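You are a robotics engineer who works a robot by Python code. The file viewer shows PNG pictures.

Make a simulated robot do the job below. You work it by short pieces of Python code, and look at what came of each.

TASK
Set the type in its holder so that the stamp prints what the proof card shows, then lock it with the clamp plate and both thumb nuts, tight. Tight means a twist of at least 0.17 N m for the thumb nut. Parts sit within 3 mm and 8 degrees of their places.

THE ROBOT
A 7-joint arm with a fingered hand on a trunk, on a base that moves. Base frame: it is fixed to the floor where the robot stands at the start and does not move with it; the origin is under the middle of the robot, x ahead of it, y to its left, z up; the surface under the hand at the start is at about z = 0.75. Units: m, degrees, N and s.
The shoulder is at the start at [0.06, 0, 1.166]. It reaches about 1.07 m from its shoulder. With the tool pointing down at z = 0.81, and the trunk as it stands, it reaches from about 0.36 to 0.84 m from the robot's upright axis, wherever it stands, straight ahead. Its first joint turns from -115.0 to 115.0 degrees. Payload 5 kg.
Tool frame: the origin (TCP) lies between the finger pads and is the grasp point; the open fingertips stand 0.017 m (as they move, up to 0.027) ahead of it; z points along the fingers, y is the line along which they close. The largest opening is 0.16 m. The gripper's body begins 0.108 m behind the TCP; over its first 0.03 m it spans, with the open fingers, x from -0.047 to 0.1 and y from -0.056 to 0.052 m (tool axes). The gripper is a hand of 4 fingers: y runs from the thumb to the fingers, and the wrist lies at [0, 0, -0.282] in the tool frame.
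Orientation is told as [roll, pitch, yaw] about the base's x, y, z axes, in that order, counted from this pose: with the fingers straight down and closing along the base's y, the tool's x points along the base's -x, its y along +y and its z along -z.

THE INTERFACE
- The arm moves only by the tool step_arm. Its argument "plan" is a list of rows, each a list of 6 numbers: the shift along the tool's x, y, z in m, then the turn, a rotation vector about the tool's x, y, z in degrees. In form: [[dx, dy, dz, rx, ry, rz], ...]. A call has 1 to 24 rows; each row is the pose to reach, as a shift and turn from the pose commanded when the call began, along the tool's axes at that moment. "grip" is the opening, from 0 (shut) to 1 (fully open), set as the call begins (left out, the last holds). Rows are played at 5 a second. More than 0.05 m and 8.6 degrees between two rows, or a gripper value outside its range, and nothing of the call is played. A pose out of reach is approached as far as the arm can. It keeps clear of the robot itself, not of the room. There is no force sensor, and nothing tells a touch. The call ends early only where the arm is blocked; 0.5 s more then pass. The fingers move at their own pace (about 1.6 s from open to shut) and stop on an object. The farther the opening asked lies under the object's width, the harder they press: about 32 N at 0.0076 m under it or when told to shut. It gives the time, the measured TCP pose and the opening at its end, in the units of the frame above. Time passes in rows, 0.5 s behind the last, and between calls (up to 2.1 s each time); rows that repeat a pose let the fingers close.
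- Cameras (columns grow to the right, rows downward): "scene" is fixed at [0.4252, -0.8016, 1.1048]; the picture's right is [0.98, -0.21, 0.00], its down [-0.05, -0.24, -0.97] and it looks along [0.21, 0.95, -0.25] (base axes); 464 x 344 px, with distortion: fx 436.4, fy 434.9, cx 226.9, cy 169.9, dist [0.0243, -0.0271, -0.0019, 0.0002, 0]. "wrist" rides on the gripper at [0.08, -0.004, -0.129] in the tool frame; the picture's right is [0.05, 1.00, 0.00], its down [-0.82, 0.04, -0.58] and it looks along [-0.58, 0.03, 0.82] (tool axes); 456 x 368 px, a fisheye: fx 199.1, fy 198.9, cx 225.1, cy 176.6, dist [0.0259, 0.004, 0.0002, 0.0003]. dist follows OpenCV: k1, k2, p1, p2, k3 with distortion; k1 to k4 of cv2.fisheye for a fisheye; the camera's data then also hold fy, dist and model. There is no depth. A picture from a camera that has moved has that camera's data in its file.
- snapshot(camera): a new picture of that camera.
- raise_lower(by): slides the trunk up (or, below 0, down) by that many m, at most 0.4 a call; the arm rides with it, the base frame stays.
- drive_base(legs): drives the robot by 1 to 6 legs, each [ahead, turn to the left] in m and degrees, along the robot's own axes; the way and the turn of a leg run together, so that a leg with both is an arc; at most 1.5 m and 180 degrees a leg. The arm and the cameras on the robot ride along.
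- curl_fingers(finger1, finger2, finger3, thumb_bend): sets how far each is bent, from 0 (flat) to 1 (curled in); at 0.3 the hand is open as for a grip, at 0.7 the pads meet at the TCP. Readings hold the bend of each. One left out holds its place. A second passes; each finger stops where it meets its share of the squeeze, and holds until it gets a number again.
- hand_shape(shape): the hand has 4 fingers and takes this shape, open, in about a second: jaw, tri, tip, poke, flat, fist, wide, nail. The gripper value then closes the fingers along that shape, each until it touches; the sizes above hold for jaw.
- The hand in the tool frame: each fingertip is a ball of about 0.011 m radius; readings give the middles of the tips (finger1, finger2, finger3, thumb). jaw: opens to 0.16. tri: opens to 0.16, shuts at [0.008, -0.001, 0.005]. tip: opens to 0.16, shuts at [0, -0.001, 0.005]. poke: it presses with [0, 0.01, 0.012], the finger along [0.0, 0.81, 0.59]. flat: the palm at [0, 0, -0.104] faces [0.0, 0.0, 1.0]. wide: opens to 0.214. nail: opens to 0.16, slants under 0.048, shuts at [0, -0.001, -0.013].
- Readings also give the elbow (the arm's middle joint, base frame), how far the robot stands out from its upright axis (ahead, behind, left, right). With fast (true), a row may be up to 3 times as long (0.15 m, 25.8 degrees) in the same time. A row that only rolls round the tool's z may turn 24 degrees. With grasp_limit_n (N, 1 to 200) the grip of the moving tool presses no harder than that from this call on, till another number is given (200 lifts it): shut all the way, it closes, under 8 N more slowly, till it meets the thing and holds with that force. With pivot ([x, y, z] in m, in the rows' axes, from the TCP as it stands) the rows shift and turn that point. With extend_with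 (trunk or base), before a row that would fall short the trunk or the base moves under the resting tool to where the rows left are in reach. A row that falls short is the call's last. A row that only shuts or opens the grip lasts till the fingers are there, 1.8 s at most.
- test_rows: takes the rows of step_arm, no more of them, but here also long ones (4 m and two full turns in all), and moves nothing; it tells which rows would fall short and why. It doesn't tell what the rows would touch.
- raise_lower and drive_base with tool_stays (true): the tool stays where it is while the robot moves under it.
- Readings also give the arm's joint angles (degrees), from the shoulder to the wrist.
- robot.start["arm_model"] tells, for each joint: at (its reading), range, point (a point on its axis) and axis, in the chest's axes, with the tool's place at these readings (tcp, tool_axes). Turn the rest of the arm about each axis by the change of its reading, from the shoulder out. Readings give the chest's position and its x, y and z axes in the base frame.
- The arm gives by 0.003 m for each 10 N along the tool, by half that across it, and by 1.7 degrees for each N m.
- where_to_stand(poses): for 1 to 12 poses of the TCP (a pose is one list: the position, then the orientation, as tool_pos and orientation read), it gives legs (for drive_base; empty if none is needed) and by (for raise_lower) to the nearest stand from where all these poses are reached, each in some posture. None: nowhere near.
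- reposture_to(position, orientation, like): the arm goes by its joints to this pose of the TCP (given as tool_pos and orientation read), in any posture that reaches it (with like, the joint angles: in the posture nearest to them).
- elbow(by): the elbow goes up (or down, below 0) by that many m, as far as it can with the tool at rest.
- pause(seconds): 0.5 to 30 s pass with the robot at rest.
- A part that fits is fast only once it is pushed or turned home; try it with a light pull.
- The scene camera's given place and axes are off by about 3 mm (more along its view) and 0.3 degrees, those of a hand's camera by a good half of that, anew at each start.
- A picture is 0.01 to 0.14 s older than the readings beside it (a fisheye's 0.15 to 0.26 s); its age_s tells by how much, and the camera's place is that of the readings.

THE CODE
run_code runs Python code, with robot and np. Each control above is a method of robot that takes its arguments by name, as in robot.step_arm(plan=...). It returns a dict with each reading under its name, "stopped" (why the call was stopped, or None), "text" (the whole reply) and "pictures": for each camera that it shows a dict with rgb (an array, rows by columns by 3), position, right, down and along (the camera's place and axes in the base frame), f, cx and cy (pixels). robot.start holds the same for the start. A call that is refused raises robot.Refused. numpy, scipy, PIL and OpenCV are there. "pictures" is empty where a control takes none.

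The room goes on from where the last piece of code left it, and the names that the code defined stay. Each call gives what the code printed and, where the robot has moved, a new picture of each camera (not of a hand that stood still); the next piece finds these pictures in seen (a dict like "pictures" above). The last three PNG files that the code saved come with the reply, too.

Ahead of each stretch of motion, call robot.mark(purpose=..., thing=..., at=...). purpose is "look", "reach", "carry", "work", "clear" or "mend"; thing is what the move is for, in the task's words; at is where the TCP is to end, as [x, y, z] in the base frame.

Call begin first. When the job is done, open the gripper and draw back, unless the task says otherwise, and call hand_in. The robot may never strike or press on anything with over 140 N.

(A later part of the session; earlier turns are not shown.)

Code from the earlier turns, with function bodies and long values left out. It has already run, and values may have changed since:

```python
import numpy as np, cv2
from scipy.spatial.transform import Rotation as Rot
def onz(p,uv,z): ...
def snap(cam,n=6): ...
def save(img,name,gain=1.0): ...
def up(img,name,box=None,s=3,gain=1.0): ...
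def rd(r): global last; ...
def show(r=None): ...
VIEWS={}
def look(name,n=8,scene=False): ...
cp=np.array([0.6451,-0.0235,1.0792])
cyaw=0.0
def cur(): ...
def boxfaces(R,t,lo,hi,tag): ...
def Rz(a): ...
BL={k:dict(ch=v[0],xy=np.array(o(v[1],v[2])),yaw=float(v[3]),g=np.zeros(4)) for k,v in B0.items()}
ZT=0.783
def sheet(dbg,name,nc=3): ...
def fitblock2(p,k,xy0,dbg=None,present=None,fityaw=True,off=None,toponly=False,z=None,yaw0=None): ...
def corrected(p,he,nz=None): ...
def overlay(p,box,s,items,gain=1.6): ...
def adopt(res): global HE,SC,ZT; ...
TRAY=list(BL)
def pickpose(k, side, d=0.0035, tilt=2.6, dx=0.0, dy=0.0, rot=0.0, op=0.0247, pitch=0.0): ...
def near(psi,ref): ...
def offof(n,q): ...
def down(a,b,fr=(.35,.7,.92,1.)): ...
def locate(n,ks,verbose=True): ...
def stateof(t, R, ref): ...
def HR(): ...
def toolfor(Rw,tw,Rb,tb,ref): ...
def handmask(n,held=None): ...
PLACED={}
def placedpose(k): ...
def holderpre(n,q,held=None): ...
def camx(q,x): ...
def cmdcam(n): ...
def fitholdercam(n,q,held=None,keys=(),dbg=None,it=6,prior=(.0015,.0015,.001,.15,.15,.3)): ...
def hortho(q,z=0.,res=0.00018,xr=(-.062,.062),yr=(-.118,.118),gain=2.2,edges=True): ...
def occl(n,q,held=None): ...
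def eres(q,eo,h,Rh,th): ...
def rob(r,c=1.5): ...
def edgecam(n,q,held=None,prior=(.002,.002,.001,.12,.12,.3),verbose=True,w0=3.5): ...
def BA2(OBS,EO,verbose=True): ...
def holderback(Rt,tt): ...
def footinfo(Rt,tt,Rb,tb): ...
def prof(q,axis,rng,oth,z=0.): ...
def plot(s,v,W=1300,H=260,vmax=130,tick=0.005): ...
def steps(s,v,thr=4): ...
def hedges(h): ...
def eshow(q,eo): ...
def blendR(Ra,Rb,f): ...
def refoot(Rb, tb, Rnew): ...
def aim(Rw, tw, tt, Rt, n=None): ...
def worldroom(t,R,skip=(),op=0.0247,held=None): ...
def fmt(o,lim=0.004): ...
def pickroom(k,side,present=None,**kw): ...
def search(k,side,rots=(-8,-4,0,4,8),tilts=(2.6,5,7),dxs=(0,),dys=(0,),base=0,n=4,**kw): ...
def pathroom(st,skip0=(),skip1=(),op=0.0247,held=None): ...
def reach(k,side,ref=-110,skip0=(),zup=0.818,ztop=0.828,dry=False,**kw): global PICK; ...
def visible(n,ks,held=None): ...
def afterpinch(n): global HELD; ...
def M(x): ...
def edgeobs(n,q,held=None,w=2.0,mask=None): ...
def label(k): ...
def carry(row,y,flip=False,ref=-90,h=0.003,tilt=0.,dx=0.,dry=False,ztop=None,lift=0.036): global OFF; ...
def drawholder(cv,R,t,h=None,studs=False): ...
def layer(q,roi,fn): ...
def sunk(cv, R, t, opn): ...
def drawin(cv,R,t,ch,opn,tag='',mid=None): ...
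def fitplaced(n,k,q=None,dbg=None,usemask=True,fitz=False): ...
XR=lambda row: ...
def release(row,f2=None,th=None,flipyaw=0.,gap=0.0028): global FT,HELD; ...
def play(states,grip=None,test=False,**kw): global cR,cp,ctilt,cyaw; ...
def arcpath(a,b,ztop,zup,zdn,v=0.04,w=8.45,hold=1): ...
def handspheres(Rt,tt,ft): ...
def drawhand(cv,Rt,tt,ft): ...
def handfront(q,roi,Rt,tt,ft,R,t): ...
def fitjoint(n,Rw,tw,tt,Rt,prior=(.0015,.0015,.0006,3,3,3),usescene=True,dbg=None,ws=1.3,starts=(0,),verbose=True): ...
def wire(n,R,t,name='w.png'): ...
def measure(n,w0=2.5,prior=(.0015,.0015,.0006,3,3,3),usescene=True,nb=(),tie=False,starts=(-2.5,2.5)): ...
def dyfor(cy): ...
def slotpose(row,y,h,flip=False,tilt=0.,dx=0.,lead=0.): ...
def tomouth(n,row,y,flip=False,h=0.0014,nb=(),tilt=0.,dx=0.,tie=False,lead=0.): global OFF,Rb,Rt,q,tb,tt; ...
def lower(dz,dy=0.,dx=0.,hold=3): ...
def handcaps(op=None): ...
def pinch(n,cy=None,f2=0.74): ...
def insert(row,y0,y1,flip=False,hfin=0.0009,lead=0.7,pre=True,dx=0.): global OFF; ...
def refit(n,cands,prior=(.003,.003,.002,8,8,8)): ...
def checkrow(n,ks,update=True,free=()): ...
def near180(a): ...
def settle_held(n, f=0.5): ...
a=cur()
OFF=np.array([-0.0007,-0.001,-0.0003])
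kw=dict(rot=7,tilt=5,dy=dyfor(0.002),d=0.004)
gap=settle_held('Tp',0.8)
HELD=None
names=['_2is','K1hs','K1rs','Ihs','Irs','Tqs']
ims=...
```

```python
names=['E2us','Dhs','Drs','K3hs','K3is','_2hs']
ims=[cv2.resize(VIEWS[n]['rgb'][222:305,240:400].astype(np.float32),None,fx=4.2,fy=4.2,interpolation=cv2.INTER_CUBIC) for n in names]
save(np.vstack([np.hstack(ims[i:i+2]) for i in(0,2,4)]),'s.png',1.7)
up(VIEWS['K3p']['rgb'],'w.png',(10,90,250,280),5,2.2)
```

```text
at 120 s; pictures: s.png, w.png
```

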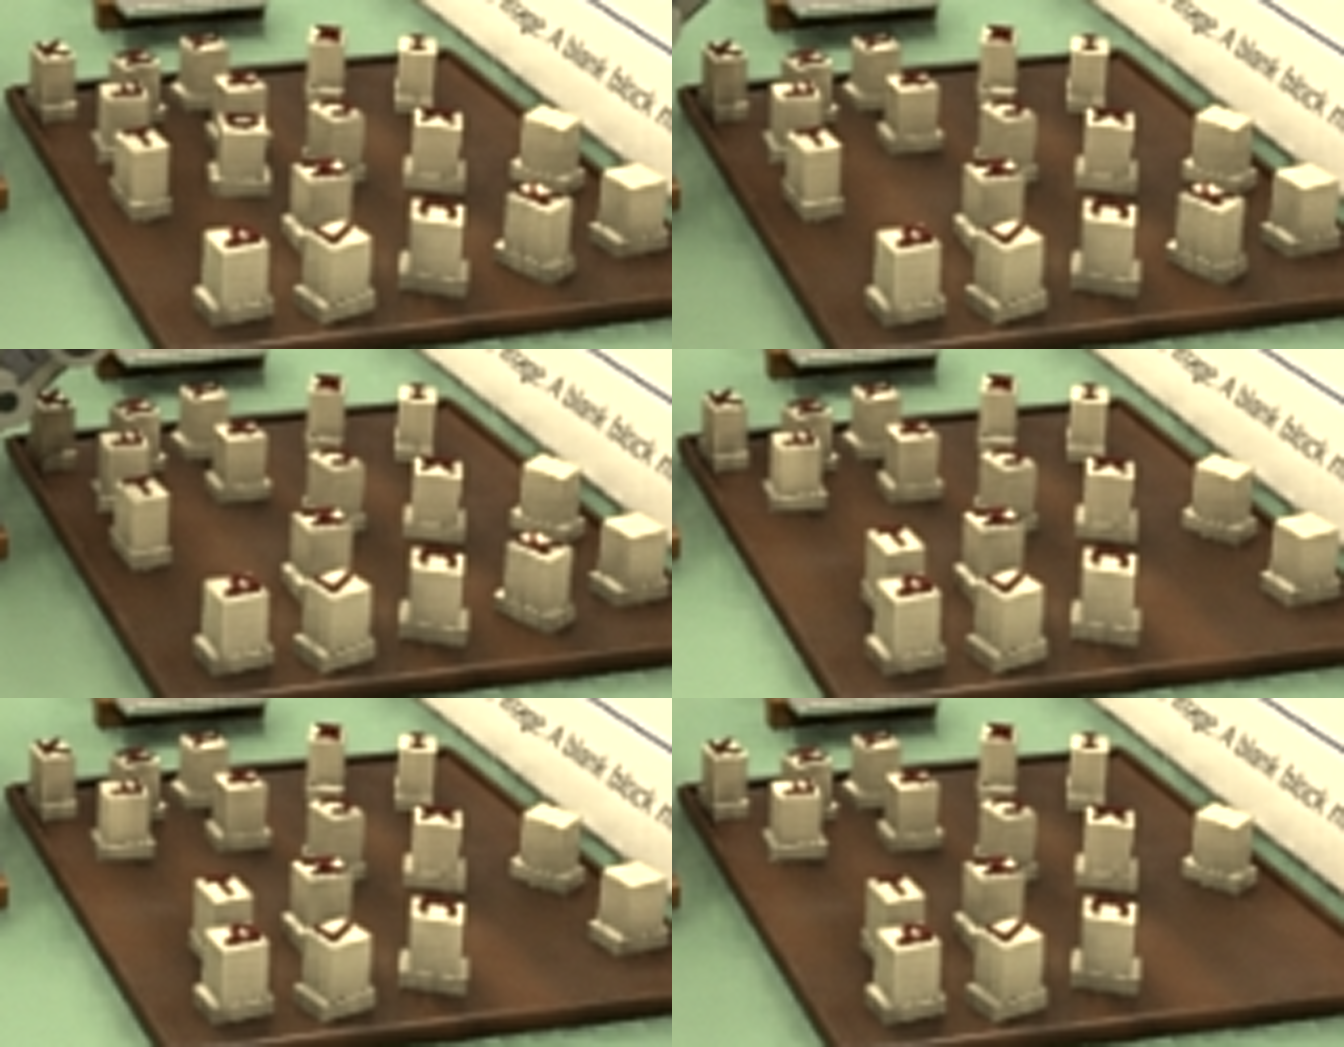

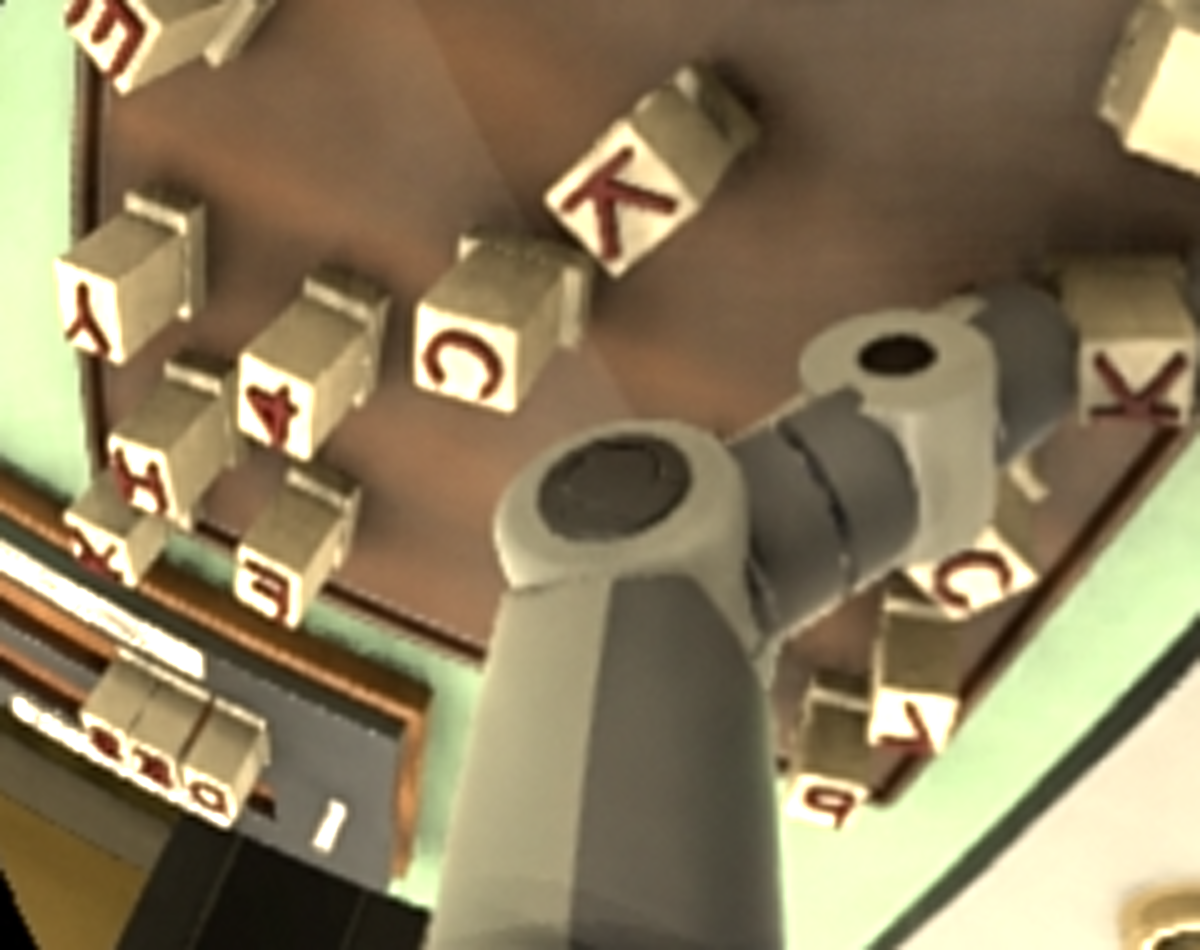

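```python
Sq=corrected(VIEWS['Irs'],SC); Sq=dict(Sq); Sq['rgb']=(VIEWS['Irs']['rgb']+VIEWS['Ihs']['rgb'])/2
u=np.array([240+(222+.5)/4.2-.5,222+(890-698+.5)/4.2-.5]); X=onz(Sq,u,ZT); print(X)
BL['T']['xy']=X[:2].copy()
for y0 in(85,95,105):
    dbg=[]; x,rms,sd=fitblock2(Sq,'T',X[:2].copy(),dbg=dbg,present=TRAY,yaw0=y0); print(x,rms)
BL['T']['xy']=x[:2]; BL['T']['yaw']=x[2]
def scenecheck(n=None,ks=None):
    p=snap('scene',4) if n is None else VIEWS[n]; Sq=corrected(p,SC); out=[]
    for k in ks or TRAY:
        x,rms,sd=fitblock2(Sq,k,BL[k]['xy'].copy(),present=TRAY,fityaw=False); out.append((k,np.round((x-BL[k]['xy'])*1e3,1).tolist(),round(float(rms),1)))
    print(out)
scenecheck('Irs')
q=cmdcam('Tq'); x,rms,sd=fitblock2(corrected(VIEWS['Tqs'],SC),'T',BL['T']['xy'].copy(),present=TRAY); print('now',x,rms)
save(overlay(q,(90,110,260,240),7,[(np.array([V[i]+(V[(i+1)%4]-V[i])*u for V,l in boxfaces(Rz(BL['T']['yaw']),np.r_[BL['T']['xy'],ZT],(-.009,-.0078,-.028),(.009,.0078,0),'') for i in range(4) for u in np.linspace(0,1,8)]),(255,0,0))],2),'w.png')
for side in(1,-1): search('T',side,rots=(-15,-10,-5,0,5,10,15),tilts=(3.5,8,12),dxs=(-.002,0,.002),n=2,d=0.0035) if False else None
```

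```text
[ 0.6563346  -0.20223161  0.7850821 ]
[ 0.65747767 -0.20106976 94.16442487] 6.240636391344702
[ 0.65747397 -0.20104274 94.2475393 ] 6.063489291705247
[ 0.65746713 -0.20110077 94.35096958] 6.007675999513752
[('H', [-0.2, -0.6], 13.3), ('Y', [-0.7, -0.2], 13.3), ('F', [-0.2, -0.0], 7.5), ('4', [-0.0, 0.1], 8.9), ('P', [-0.1, -0.1], 6.1), ('M', [-0.4, -0.2], 7.9), ('7', [-0.1, -0.4], 6.0), ('C2', [-0.1, -0.3], 6.7), ('_1', [-0.8, -1.3], 10.8), ('K2', [-0.0, -0.4], 5.9), ('C1', [-0.0, 0.2], 8.4), ('E1', [-0.3, -0.1], 14.2), ('T', [0.0, 0.0], 6.1)]
now [ 0.65898857 -0.20541552 97.00814359] 5.907499047619564
at 120 s; pictures: w.png
```

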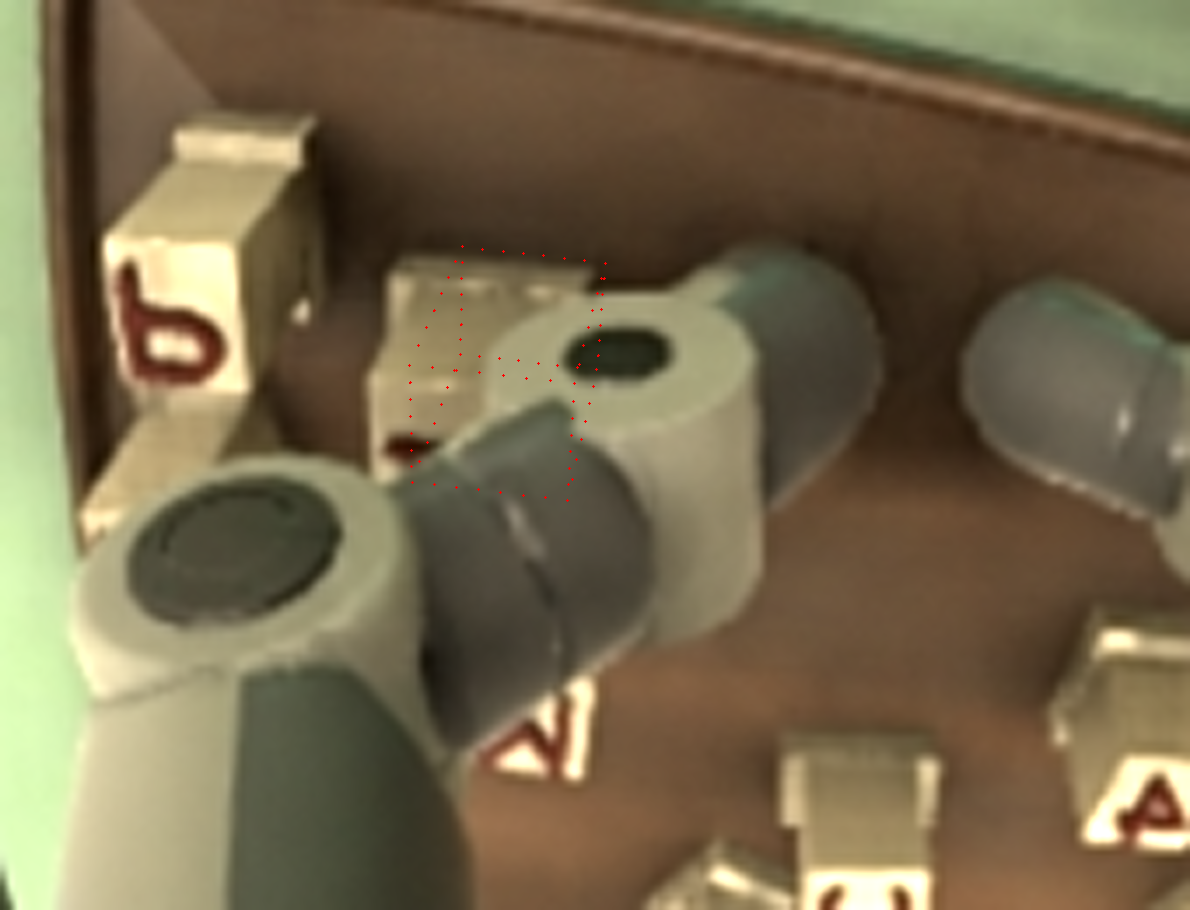

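```python
BL['T']['xy']=np.array([0.6588,-0.2053]); BL['T']['yaw']=96.
def ftfor(op,c=0.001): return [[0,0,0],[0,c+op/2+.010,.0057],[0,0,0],[0,c-op/2-.012,.0042]]
FT=ftfor(0.0225)
for side in(1,-1):
    search('T',side,rots=(-20,-15,-10,0,10,15,20),tilts=(-8,3.5,12),dxs=(-.003,0,.003),n=3,d=0.0033)
FT=ftfor(0.0205)
for base in(90,-90):
    search('T',1,rots=(-15,-10,-5,0,5,10,15),tilts=(-4,3.5,10),dxs=(-.002,0,.002),base=base,n=3,d=0.0033)
FT=None
```

```text
T 1 (-3.62, {'rot': 15, 'tilt': -8, 'dx': 0, 'dy': 0}, {'H': 0.6, 'F': 2.6, 'P': -1.6, '7': -1.7})
   T 1 (-4.22, {'rot': 20, 'tilt': -8, 'dx': 0, 'dy': 0}, {'F': 2.5, 'P': 0.4, '7': -1.9, 'hD': 5.5})
   T 1 (-4.33, {'rot': 10, 'tilt': 3.5, 'dx': 0, 'dy': 0}, {'H': 6.0, 'P': -3.5, '7': -2.4})
   T -1 (-1.48, {'rot': 15, 'tilt': 12, 'dx': 0, 'dy': 0}, {'P': 0.2, '7': 0.3})
   T -1 (-2.18, {'rot': 10, 'tilt': 12, 'dx': 0.003, 'dy': 0}, {'P': 1.4, '7': -0.0})
   T -1 (-2.28, {'rot': 20, 'tilt': 12, 'dx': 0, 'dy': 0}, {'P': 2.0, '7': -0.2})
   T 1 (-0.58, {'rot': 75, 'tilt': -4, 'dx': 0.002, 'dy': 0}, {'M': 1.7})
   T 1 (-0.93, {'rot': 75, 'tilt': 3.5, 'dx': 0.002, 'dy': 0}, {'M': 0.9})
   T 1 (-1.58, {'rot': 75, 'tilt': -4, 'dx': 0, 'dy': 0}, {'M': 0.1})
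   T 1 (1.17, {'rot': -105, 'tilt': 3.5, 'dx': -0.002, 'dy': 0}, {'M': 3.2})
   T 1 (0.84, {'rot': -105, 'tilt': 10, 'dx': -0.002, 'dy': 0}, {'M': 3.8})
   T 1 (0.54, {'rot': -105, 'tilt': 10, 'dx': 0, 'dy': 0}, {'M': 2.1})
at 120 s; pictures: none, as the robot has not moved
```

```python
FT=ftfor(0.0205); kw=dict(rot=-105,tilt=4,dx=-0.002,d=0.0036)
t,R,psi,tv=pickpose('T',1,**kw); FT=None; psi=near(psi,-90); print(psi)
tgt=np.r_[t+[0,0,0.03]-OFF,psi,tv]
st=arcpath(cur(),tgt,0.835,0.82,tgt[2],hold=0); print(pathroom(st))
robot.mark(purpose='mend',thing='type block T',at=[float(v) for v in t])
play(st)
rd(robot.curl_fingers(finger1=0,finger2=0.648,finger3=0,thumb_bend=0.655)); print(last['bend'],last['fingertips'][1],last['fingertips'][3])
look('T2',scene=True)
ks=visible('T2',[k for k in TRAY if k!='T']); print(ks); q,tt,Rt=locate('T2',ks)
dbg=[]; x,rms,sd=fitblock2(q,'T',BL['T']['xy'].copy(),dbg=dbg,present=TRAY); print(x,rms); sheet(dbg,'d.png',1)
up(VIEWS['T2']['rgb'],'w.png',(150,60,330,230),6,1.6)
```

```text
-99.0
{}
[0.02, 0.66, 0.0, 0.65] [-0.0005, 0.0176, 0.0051] [-0.0007, -0.0211, 0.0036]
['F', '4', 'C1', 'M', 'K2', '_1']
T2 tool-cmd [-1.59 -1.04 -0.9 ] [-0.01  0.03  0.14] px [0.29 0.13 0.1  0.02 0.05 0.07]
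[ 0.65882209 -0.20504874 95.626393  ] 5.5929141265751445
at 125 s; pictures: scene, wrist, d.png, w.png
```

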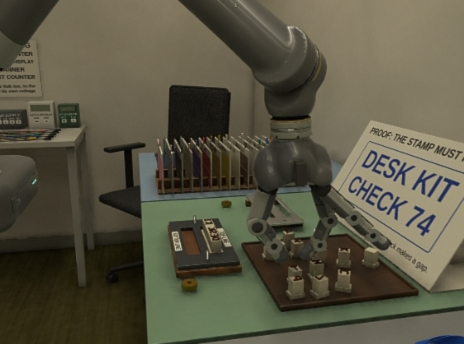

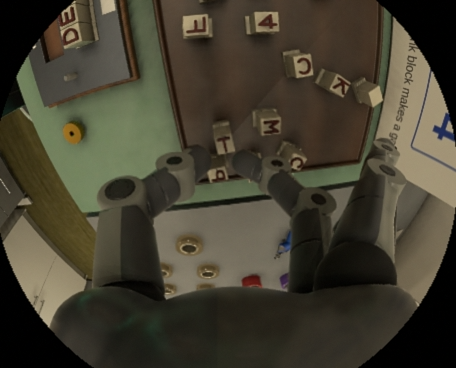

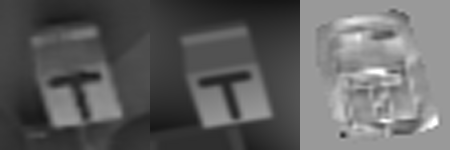

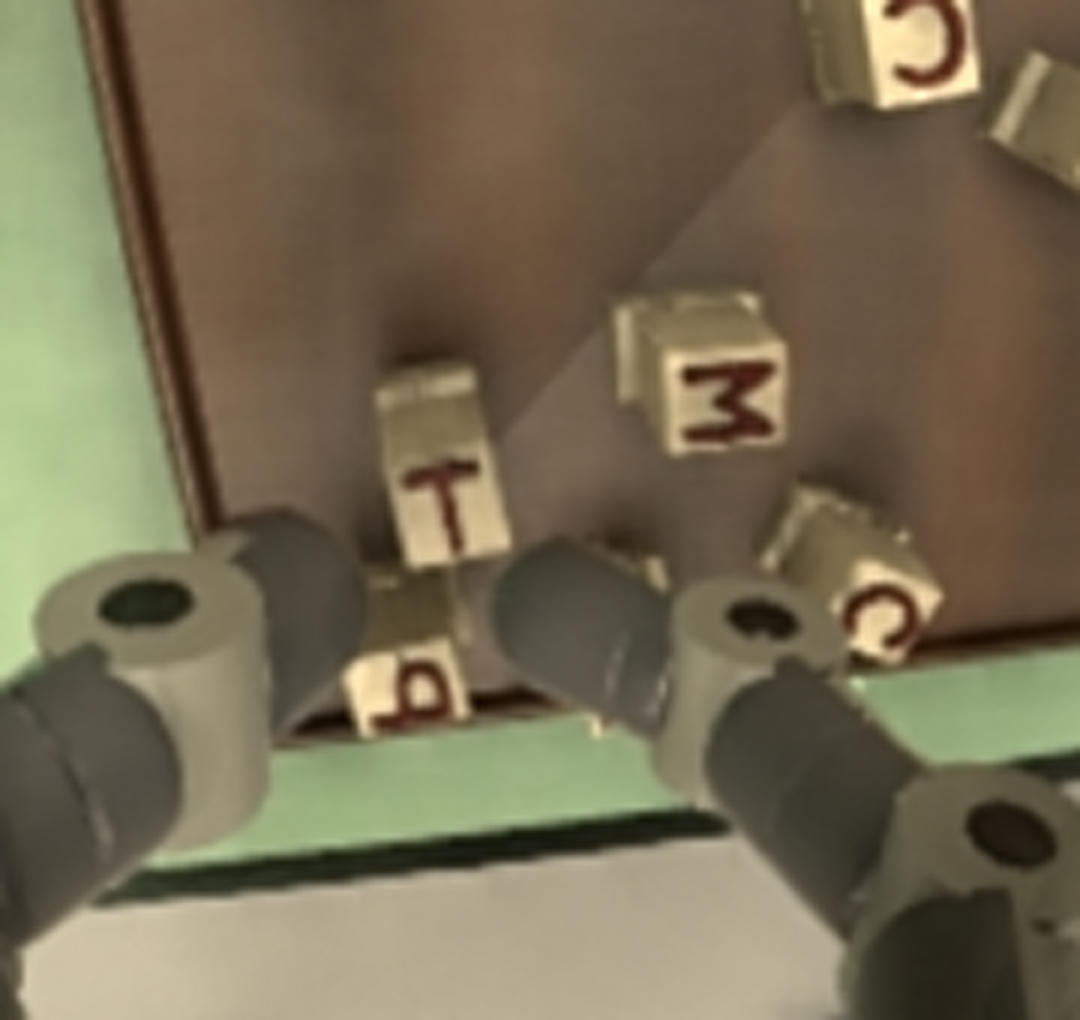

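```python
BL['T']['xy']=x[:2].copy(); BL['T']['yaw']=x[2]; OFF=tt-cp
rd(robot.curl_fingers(finger2=0.637)); print(last['bend'],last['fingertips'][1],last['fingertips'][3])
for rot,dx in((-105,-.002),(-100,-.002),(-100,-.001),(-102,-.001)):
    kw=dict(rot=rot,tilt=4,dx=dx,d=0.0036); t,R,psi,tv=pickpose('T',1,**kw); o_=worldroom(t,R); print(rot,dx,fmt(o_,.006))
```

```text
[0.02, 0.63, 0.0, 0.65] [-0.0007, 0.0237, 0.0062] [-0.0007, -0.0211, 0.0036]
-105 -0.002 {'M': 2.8, 'T': 2.4}
-100 -0.002 {'M': 0.6, 'T': 3.0}
-100 -0.001 {'M': -0.2, 'T': 3.1}
-102 -0.001 {'M': 0.6, 'T': 3.0}
at 126 s; pictures: scene, wrist
```

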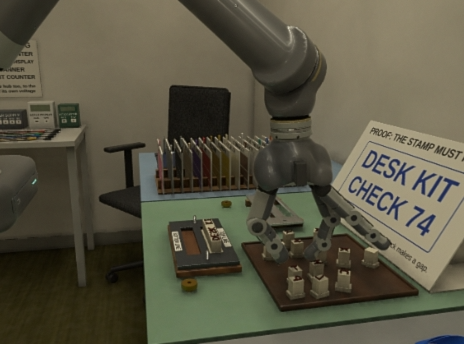

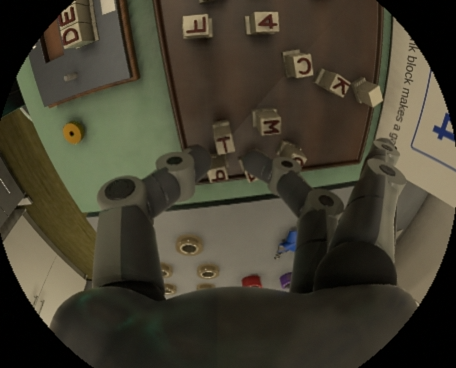

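```python
kw=dict(rot=-105,tilt=4,dx=-0.002,d=0.0036); t,R,psi,tv=pickpose('T',1,**kw)
PICK=dict(k='T',side=1,kw=kw,cy=0.0020)
play(down(cur(),np.r_[t-OFF,near(psi,cyaw),tv],fr=(.2,.52,.84,1.)))
pinch('Tn'); gap=settle_held('Tn',0.9)
```

```text
thumb aim 0.685 [0.02, 0.66, 0.0, 0.69] [0.0005, 0.019, 0.005] [-0.0007, -0.0154, 0.0052]
['C1', 'K2', '_1']
Tn tool-cmd [-1.21 -0.53 -0.15] [ 0.01 -0.04  0.  ] px [0.04 0.09 0.11]
stood at [1.44 2.22 1.84]
held Tn t [0.84 2.04 1.92] d [-0.6  -0.84  0.07] [-1.22  0.51  6.28] rms 5.9
world lean [-1.39 -0.66] yaw change -6.22 foot shift [ 0.4  -0.24 -0.08]
gap 12.4 [0.84 3.05 1.92]
at 129 s; pictures: scene, wrist, d.png
```

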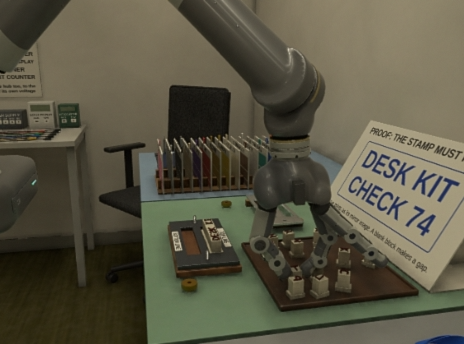

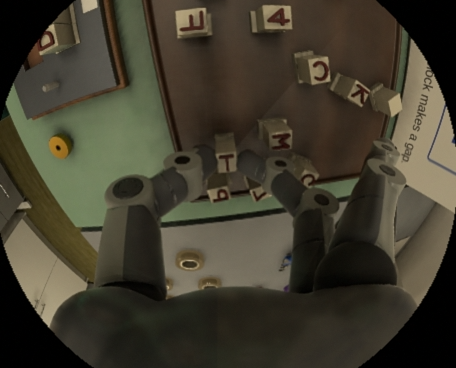

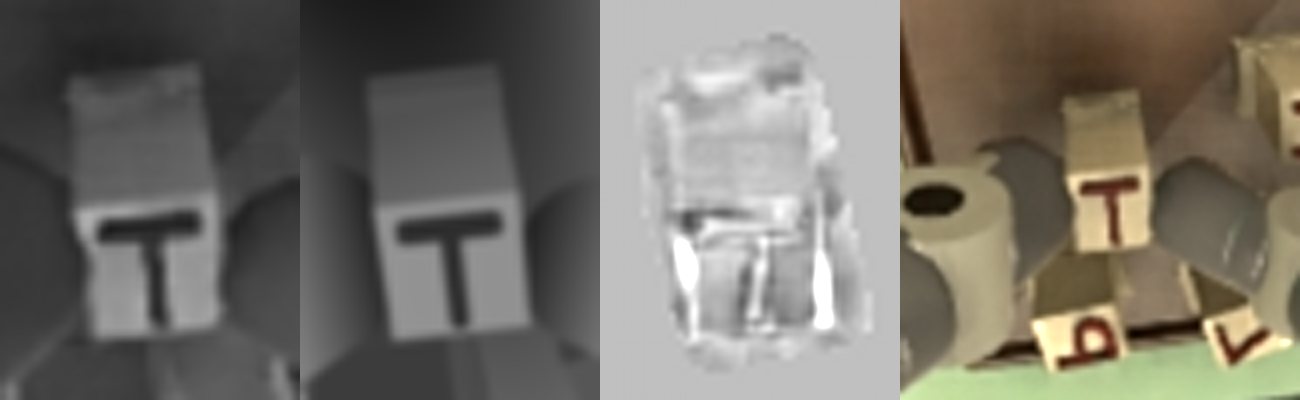

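```python
a=cur(); b=a.copy(); b[:3]+=[-0.008,0.043,0.0003]
st=arcpath(a,b,a[2]+0.024,a[2]+0.020,a[2]+0.018,hold=0); print(len(st),pathroom(st,held=(HELD['R'],HELD['t'])))
robot.mark(purpose='mend',thing='type block T',at=[float(v) for v in b[:3]])
play(st)
rd(robot.curl_fingers(finger1=0,finger2=0.63,finger3=0,thumb_bend=0.645)); print(last['bend'],last['fingertips'][1],last['fingertips'][3])
Rh,th_=HELD['R'],HELD['t']; HELD=None
look('T3',scene=True)
ks=visible('T3',TRAY,(Rh,th_)); print(ks); q,tt,Rt=locate('T3',ks)
W=Rt@Rh; BL['T']['xy']=(Rt@th_+tt)[:2]; BL['T']['yaw']=np.degrees(np.arctan2(W[1,0],W[0,0])); TRAY.append('T')
dbg=[]; x,rms,sd=fitblock2(q,'T',BL['T']['xy'].copy(),dbg=dbg,present=TRAY); print(BL['T'],x,rms); sheet(dbg,'d.png',1)
BL['T']['xy']=x[:2].copy(); BL['T']['yaw']=x[2]
print(pickroom('T',1,rot=0,tilt=3.5,dy=dyfor(0.001),d=0.0042))
```

```text
7 {}
[0.02, 0.63, 0.0, 0.64] [0.0003, 0.0239, 0.0062] [0.0001, -0.0258, 0.0037]
['H', 'F', '4', 'C1', 'E1', 'P']
T3 tool-cmd [-0.91 -1.12 -0.48] [-0.    0.05  0.03] px [0.16 0.23 0.12 0.09 0.03 0.14]
{'ch': 'T', 'xy': array([ 0.65184091, -0.1633569 ]), 'yaw': np.float64(90.04820823436609), 'g': array([0., 0., 0., 0.])} [ 0.6520492  -0.16336973 87.0719502 ] 4.8097992002922565
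{}
at 132 s; pictures: scene, wrist, d.png
```

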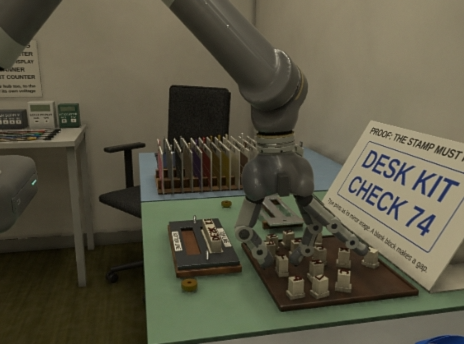

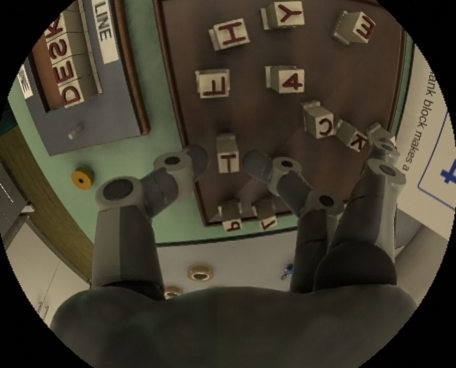

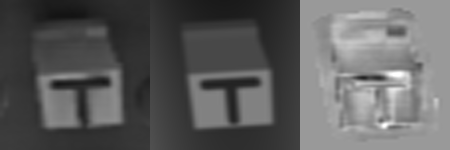

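```python
OFF=np.array([-0.001,-0.0009,-0.0006])
kw=dict(rot=0,tilt=3.5,dy=dyfor(0.001),d=0.0042)
st=reach('T',1,ref=0,skip0=('T',),zup=0.812,ztop=0.822,**kw); PICK['cy']=0.001
pinch('Tp2'); gap=settle_held('Tp2',0.5); assert 0.013<gap<0.018
OFFH=np.array([-0.0013,-0.0013,-0.001])
carry(1,0.0585,ref=-90,h=0.0024,ztop=0.842)
look('Th',scene=True)
q,tt,Rt,Rb,tb=measure('Th',nb=['I','K1','_2'],w0=3.5,prior=(.002,.002,.0006,4,4,4))
```

```text
T psi -3 20 rows; room {}
{'t': 135.9, 'stopped': None, 'tool_pos': [0.6538, -0.1648, 0.7857], 'orientation': [3.6, 0.2, -3.1], 'opening': 0.1375, 'bend': [0.02, 0.63, 0.0, 0.64], 'fingertips': [[0.0299, 0.124, -0.0146], [0.0003, 0.0239, 0.0062], [-0.0304, 0.1249, -0.0149], [0.0001, -0.0258, 0.0037]], 'joint angles': [17.5, 34.7, -1.8, 99.2, -8.6, 55.4, -124.8]}
thumb aim 0.674 [0.02, 0.66, 0.0, 0.68] [-0.0008, 0.0193, 0.0049] [-0.0001, -0.018, 0.005]
['C1', 'K2', '_1']
Tp2 tool-cmd [-0.72 -1.43 -0.09] [-0.01 -0.03 -0.02] px [0.02 0.07 0.05]
stood at [0.31 1.75 1.14]
held Tp2 t [-0.21  1.63  1.15] d [-0.51 -0.26  0.01] [ 1.66 -0.06  0.21] rms 5.6
world lean [0.05 1.66] yaw change -0.21 foot shift [ 0.49 -0.96 -0.  ]
gap 15.3 [-0.21  2.03  1.15]
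T psi -91 [-0.1 -4.3] 23 rows; room {'foot-hI': (4.0, 17), 'hI': (4.3, 19)}
{'t': 141.9, 'stopped': None, 'tool_pos': [0.5557, 0.0291, 0.8036], 'orientation': [4.4, -0.1, -90.6], 'opening': 0.1305, 'bend': [0.02, 0.66, 0.0, 0.67], 'fingertips': [[0.0299, 0.124, -0.0146], [-0.0008, 0.0193, 0.0049], [-0.0304, 0.1249, -0.0149], [-0.0003, -0.0176, 0.0034]], 'joint angles': [-20.5, 17.2, -17.8, 126.7, -0.8, 37.9, -12.9]}
edges Th 50 [ 0.2  -0.44  0.11] [-0.03 -0.01  0.08] mad px 0.17
placed I Th [20.04 38.67] 179.1 rms 3.9 n 298
placed K1 Th [20.   22.56] 0.1 rms 6.3 n 692
placed _2 Th [19.96  6.74] -0.4 rms 6.0 n 930
tool-cmd [-0.97 -1.78 -0.85] [-0.03 -0.01  0.08]
starts [(36262, [-2.1, 1.0, 0.8]), (37170, [0.4, 2.0, 0.4])]
joint Th in hand [-0.42  2.48  1.23] d(world) [ 0.46 -0.22 -0.05] [-2.15  1.04  0.85] rms 3.7
foot in holder frame [20.24 56.73  2.53] yaw 0.91 lean x 0.98 y 2.20
at 142 s; pictures: scene, wrist, d.png, w.png
```

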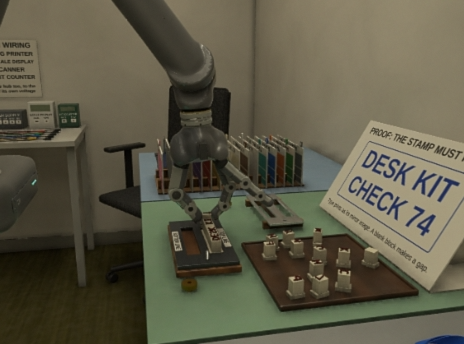

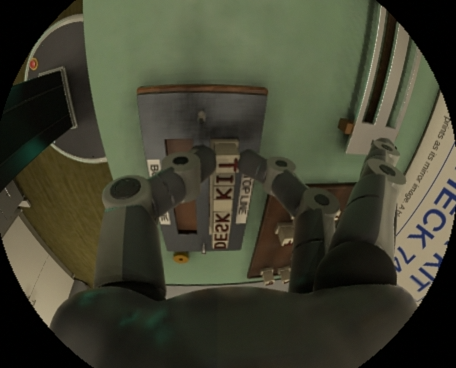

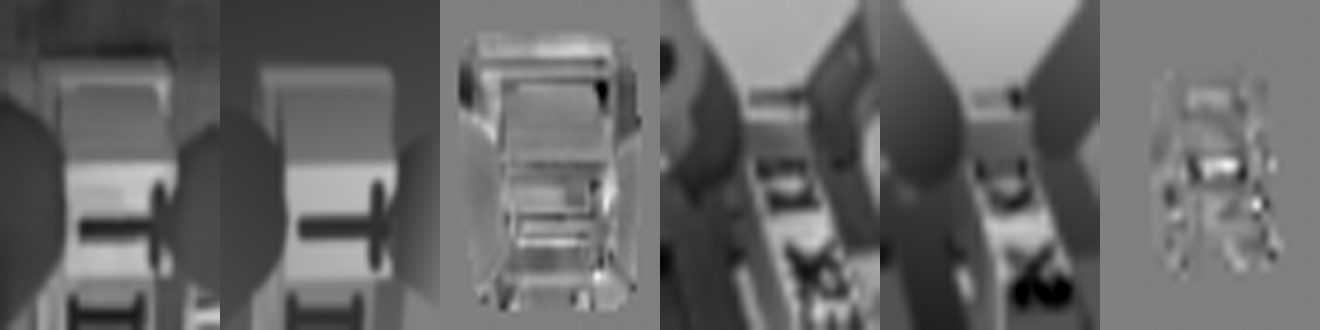

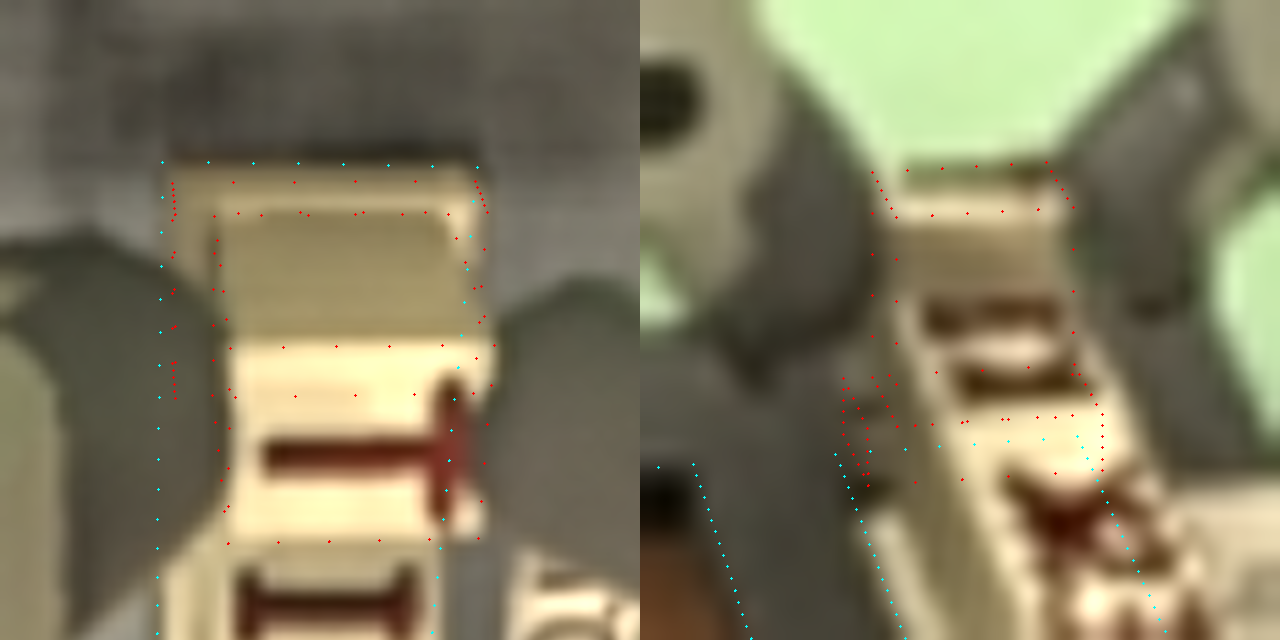

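```python
W=Rt@Rb; W=Rot.from_rotvec([2.0,0,0],degrees=True).as_matrix()@W; Rb=Rt.T@W; footinfo(Rt,tt,Rb,tb)
tomouth('Tm',1,0.0558,h=0.0011,nb=['I','K1'])
```

```text
foot in holder frame [20.23 57.71  2.51] yaw 0.94 lean x 1.01 y 0.20
move [-0.84 -1.96 -1.45] [-0.95  0.1  -1.01]
edges Tm 50 [-0.13  0.15 -0.2 ] [0.02 0.01 0.07] mad px 0.14
placed I Tm [19.84 38.72] 179.4 rms 5.8 n 313
placed K1 Tm [19.8  22.45] -0.0 rms 5.8 n 716
tool-cmd [-1.02 -1.58 -1.15] [0.02 0.01 0.07]
starts [(35541, [-1.7, 0.9, -0.4]), (34863, [0.6, 1.5, -0.5])]
joint Tm in hand [0.08 2.61 0.49] d(world) [0.07 0.5  0.75] [ 0.56  1.53 -0.51] rms 3.5
foot in holder frame [19.18 56.79  1.56] yaw -0.51 lean x 1.55 y -0.59
at 143 s; pictures: scene, wrist, d.png, w.png
```

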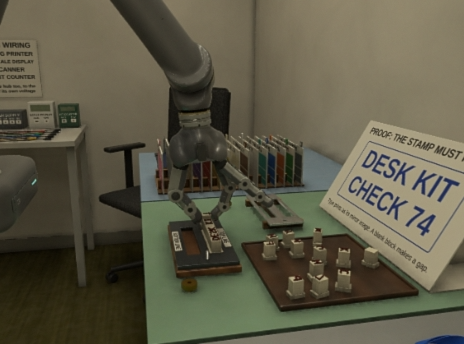

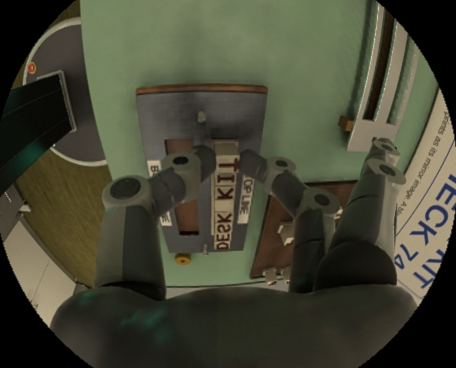

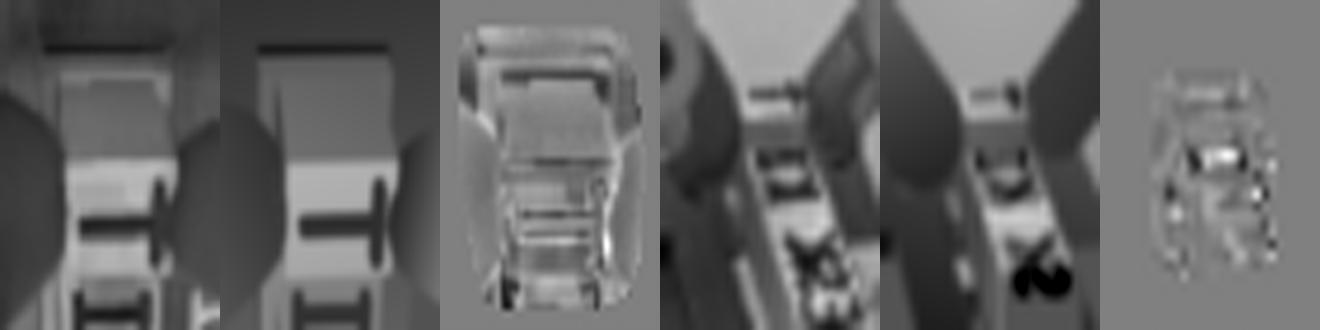

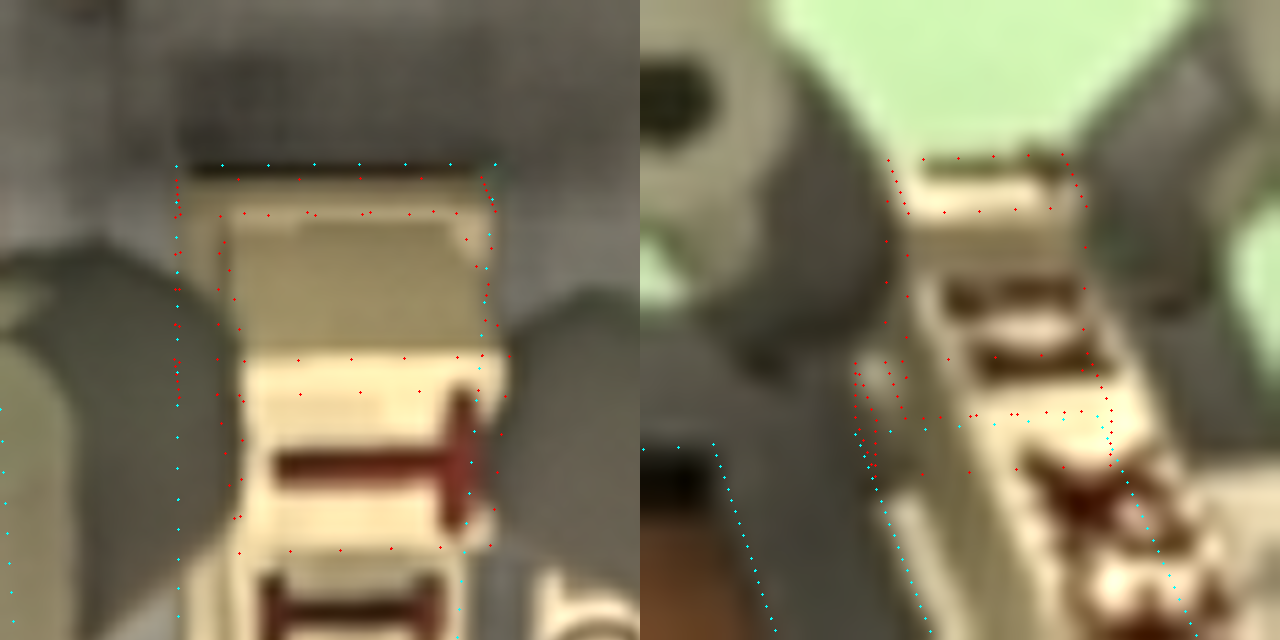

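```python
print(PLACED); print(HELD); print(OFF,OFFH); print(last['tool_pos'],last['bend'],last['fingertips']); print(cur())
```

```text
{'S': {'x': 0.0201, 'y': -0.0252, 'yaw': 179.6}, 'E2': {'x': 0.02, 'y': -0.0412, 'yaw': 0.0}, 'D': {'x': 0.0196, 'y': -0.0572, 'yaw': 0.5}, 'K3': {'x': 0.0202, 'y': -0.00925, 'yaw': 0.0}, '_2': {'x': 0.0199, 'y': 0.00675, 'yaw': -0.3}, 'K1': {'x': 0.02005, 'y': 0.0227, 'yaw': -0.5}, 'I': {'x': 0.0197, 'y': 0.0387, 'yaw': 179.7}}
{'k': 'T', 'R': array([[ 0.00475471,  0.99996855, -0.00634835],
       [ 0.99279378, -0.00396023,  0.11976987],
       [ 0.11974096, -0.00687207, -0.99278138]]), 't': array([0.0000829 , 0.00260891, 0.00049249])}
[-0.00096986 -0.00178482 -0.00092503] [-0.0013 -0.0013 -0.001 ]
[0.5551, 0.0291, 0.8022] [0.02, 0.66, 0.0, 0.67] [[0.0299, 0.124, -0.0146], [-0.0005, 0.0199, 0.005], [-0.0304, 0.1249, -0.0149], [-0.0003, -0.0176, 0.0034]]
[  0.55485116   0.02963663   0.80258227 -91.72261885   0.02616365  -5.3298707 ]
at 143 s; pictures: none, as the robot has not moved
```

```python
a=cur(); v=lambda x,y,z:a+np.r_[HR()@[x,y,z],0,0,0]
dx,dy,dz=.00045,-.0009,-.0062
robot.mark(purpose='carry',thing='type block T',at=[float(x) for x in v(dx,dy,dz)[:3]])
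play(np.array([v(dx,dy,0),v(dx,dy,dz*.4),v(dx,dy,dz*.8)]+[v(dx,dy,dz)]*4)); show()
look('Ti',scene=True); q,tt,Rt,Rb,tb=measure('Ti',nb=['I'])
```

```text
{'t': 144.5, 'stopped': None, 'tool_pos': [0.5553, 0.0287, 0.7955], 'orientation': [5.2, 0.4, -91.5], 'opening': 0.1304, 'bend': [0.02, 0.66, 0.0, 0.67], 'fingertips': [[0.0299, 0.124, -0.0146], [-0.0005, 0.0199, 0.005], [-0.0304, 0.1249, -0.0149], [-0.0003, -0.0176, 0.0034]], 'joint angles': [-19.7, 17.7, -17.5, 127.6, 1.0, 35.6, -12.9]}
edges Ti 50 [-0.7   0.28 -0.21] [0.01 0.03 0.13] mad px 0.22
placed I Ti [19.8  38.61] 179.4 rms 5.5 n 449
tool-cmd [-1.54 -1.46 -1.16] [0.01 0.03 0.13]
starts [(35071, [-2.5, -0.3, -0.6]), (35033, [-0.2, -0.6, -0.3])]
joint Ti in hand [0.24 2.76 0.22] d(world) [0.12 0.15 0.29] [-0.2  -0.56 -0.26] rms 3.5
foot in holder frame [19.5  56.07 -4.36] yaw -0.71 lean x 1.00 y -0.39
at 145 s; pictures: scene, wrist, d.png, w.png
```

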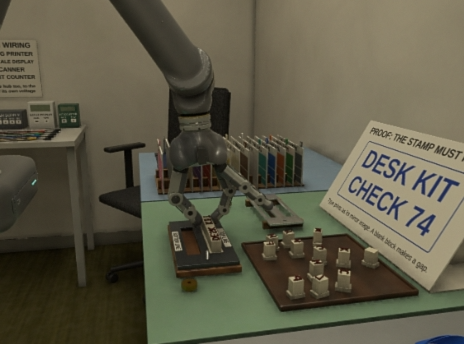

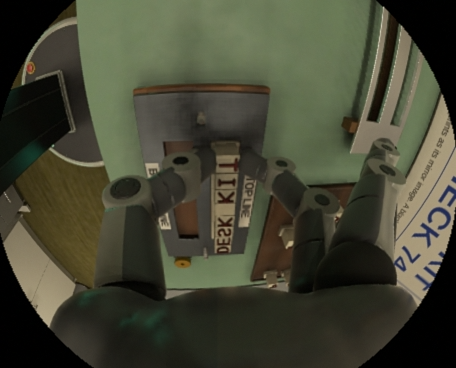

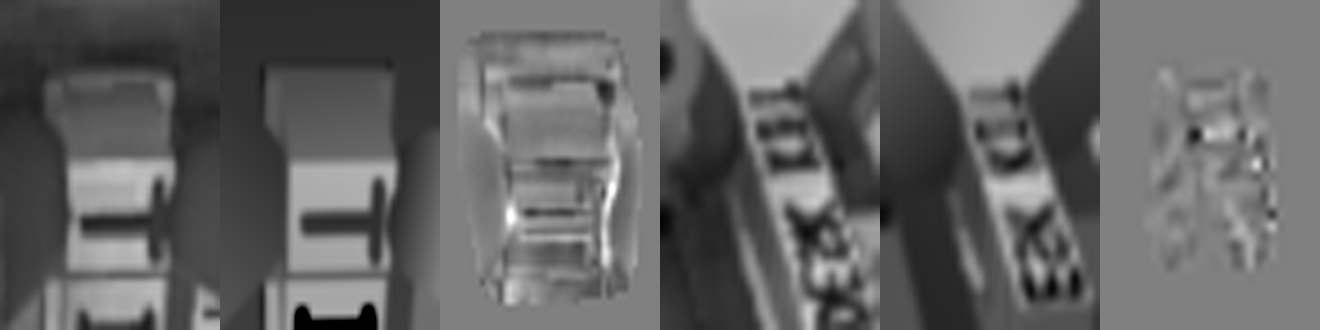

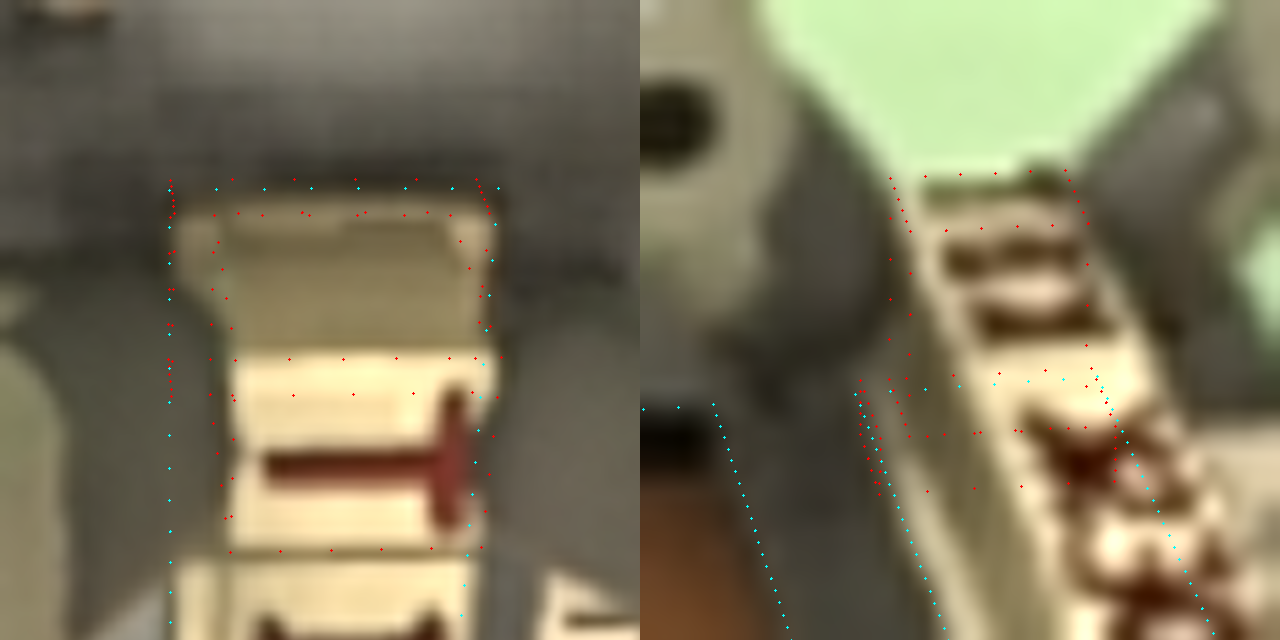

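```python
PLACED['T']=dict(x=.02,y=.056,yaw=0.)
release(1,f2=0.63,th=0.645)
look('Tr',scene=True); checkrow('Tr',['T','I','K1'],update=False,free=('T',)); scenecheck()
for k in TRAY: print(k,BL[k])
```

```text
curl 0.63 0.645 [0.02, 0.63, 0.0, 0.64] [-0.0003, 0.0249, 0.0057] [-0.0003, -0.0237, 0.0041]
edges Tr 54 [-0.87  0.32 -0.14] [0.   0.03 0.09] mad px 0.22
placed T Tr [19.87 55.63] -0.0 rms 6.5 n 1290
placed I Tr [19.79 38.64] 179.2 rms 8.5 n 1090
placed K1 Tr [19.75 22.45] 0.3 rms 7.0 n 1131
[('H', [-0.2, -0.6], 13.7), ('Y', [-0.9, -0.0], 13.5), ('F', [-0.1, -0.0], 7.7), ('4', [-0.0, 0.2], 9.2), ('P', [-0.0, -0.2], 6.5), ('M', [-0.3, -0.4], 7.6), ('7', [-0.1, -0.4], 6.2), ('C2', [-0.2, -0.5], 6.9), ('_1', [-0.8, -1.4], 11.0), ('K2', [-0.0, -0.4], 5.9), ('C1', [0.1, 0.3], 8.3), ('E1', [-0.5, -0.4], 14.2)]
H {'ch': 'H', 'xy': array([ 0.66361146, -0.07293453]), 'yaw': np.float64(9.556975820381092), 'g': array([0., 0., 0., 0.])}
Y {'ch': 'Y', 'xy': array([ 0.70065335, -0.06072801]), 'yaw': np.float64(185.49533398131385), 'g': array([0., 0., 0., 0.])}
F {'ch': 'F', 'xy': array([ 0.6486731 , -0.10479058]), 'yaw': np.float64(-3.5951392074570063), 'g': array([0., 0., 0., 0.])}
4 {'ch': '4', 'xy': array([ 0.7004127, -0.1059846]), 'yaw': np.float64(180.4440558367279), 'g': array([0., 0., 0., 0.])}
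P {'ch': 'P', 'xy': array([ 0.64853941, -0.23696071]), 'yaw': np.float64(5.743225388794964), 'g': array([0., 0., 0., 0.])}
M {'ch': 'M', 'xy': array([ 0.70058963, -0.19279461]), 'yaw': np.float64(0.8024567060873722), 'g': array([0., 0., 0., 0.])}
7 {'ch': '7', 'xy': array([ 0.68537048, -0.24168793]), 'yaw': np.float64(195.27498016150724), 'g': array([0., 0., 0., 0.])}
C2 {'ch': 'C', 'xy': array([ 0.72805663, -0.23335035]), 'yaw': np.float64(152.734616515152), 'g': array([0., 0., 0., 0.])}
_1 {'ch': '_', 'xy': array([ 0.81277603, -0.16626436]), 'yaw': np.float64(121.71680549799355), 'g': array([0., 0., 0., 0.])}
K2 {'ch': 'K', 'xy': array([ 0.76645007, -0.15749054]), 'yaw': np.float64(154.4415446322742), 'g': array([0., 0., 0., 0.])}
C1 {'ch': 'C', 'xy': array([ 0.72906551, -0.1411231 ]), 'yaw': np.float64(100.01367742623951), 'g': array([0., 0., 0., 0.])}
E1 {'ch': 'E', 'xy': array([ 0.7588759 , -0.06395961]), 'yaw': np.float64(63.77412118432314), 'g': array([0., 0., 0., 0.])}
at 146 s; pictures: scene, wrist, d.png, w.png
```

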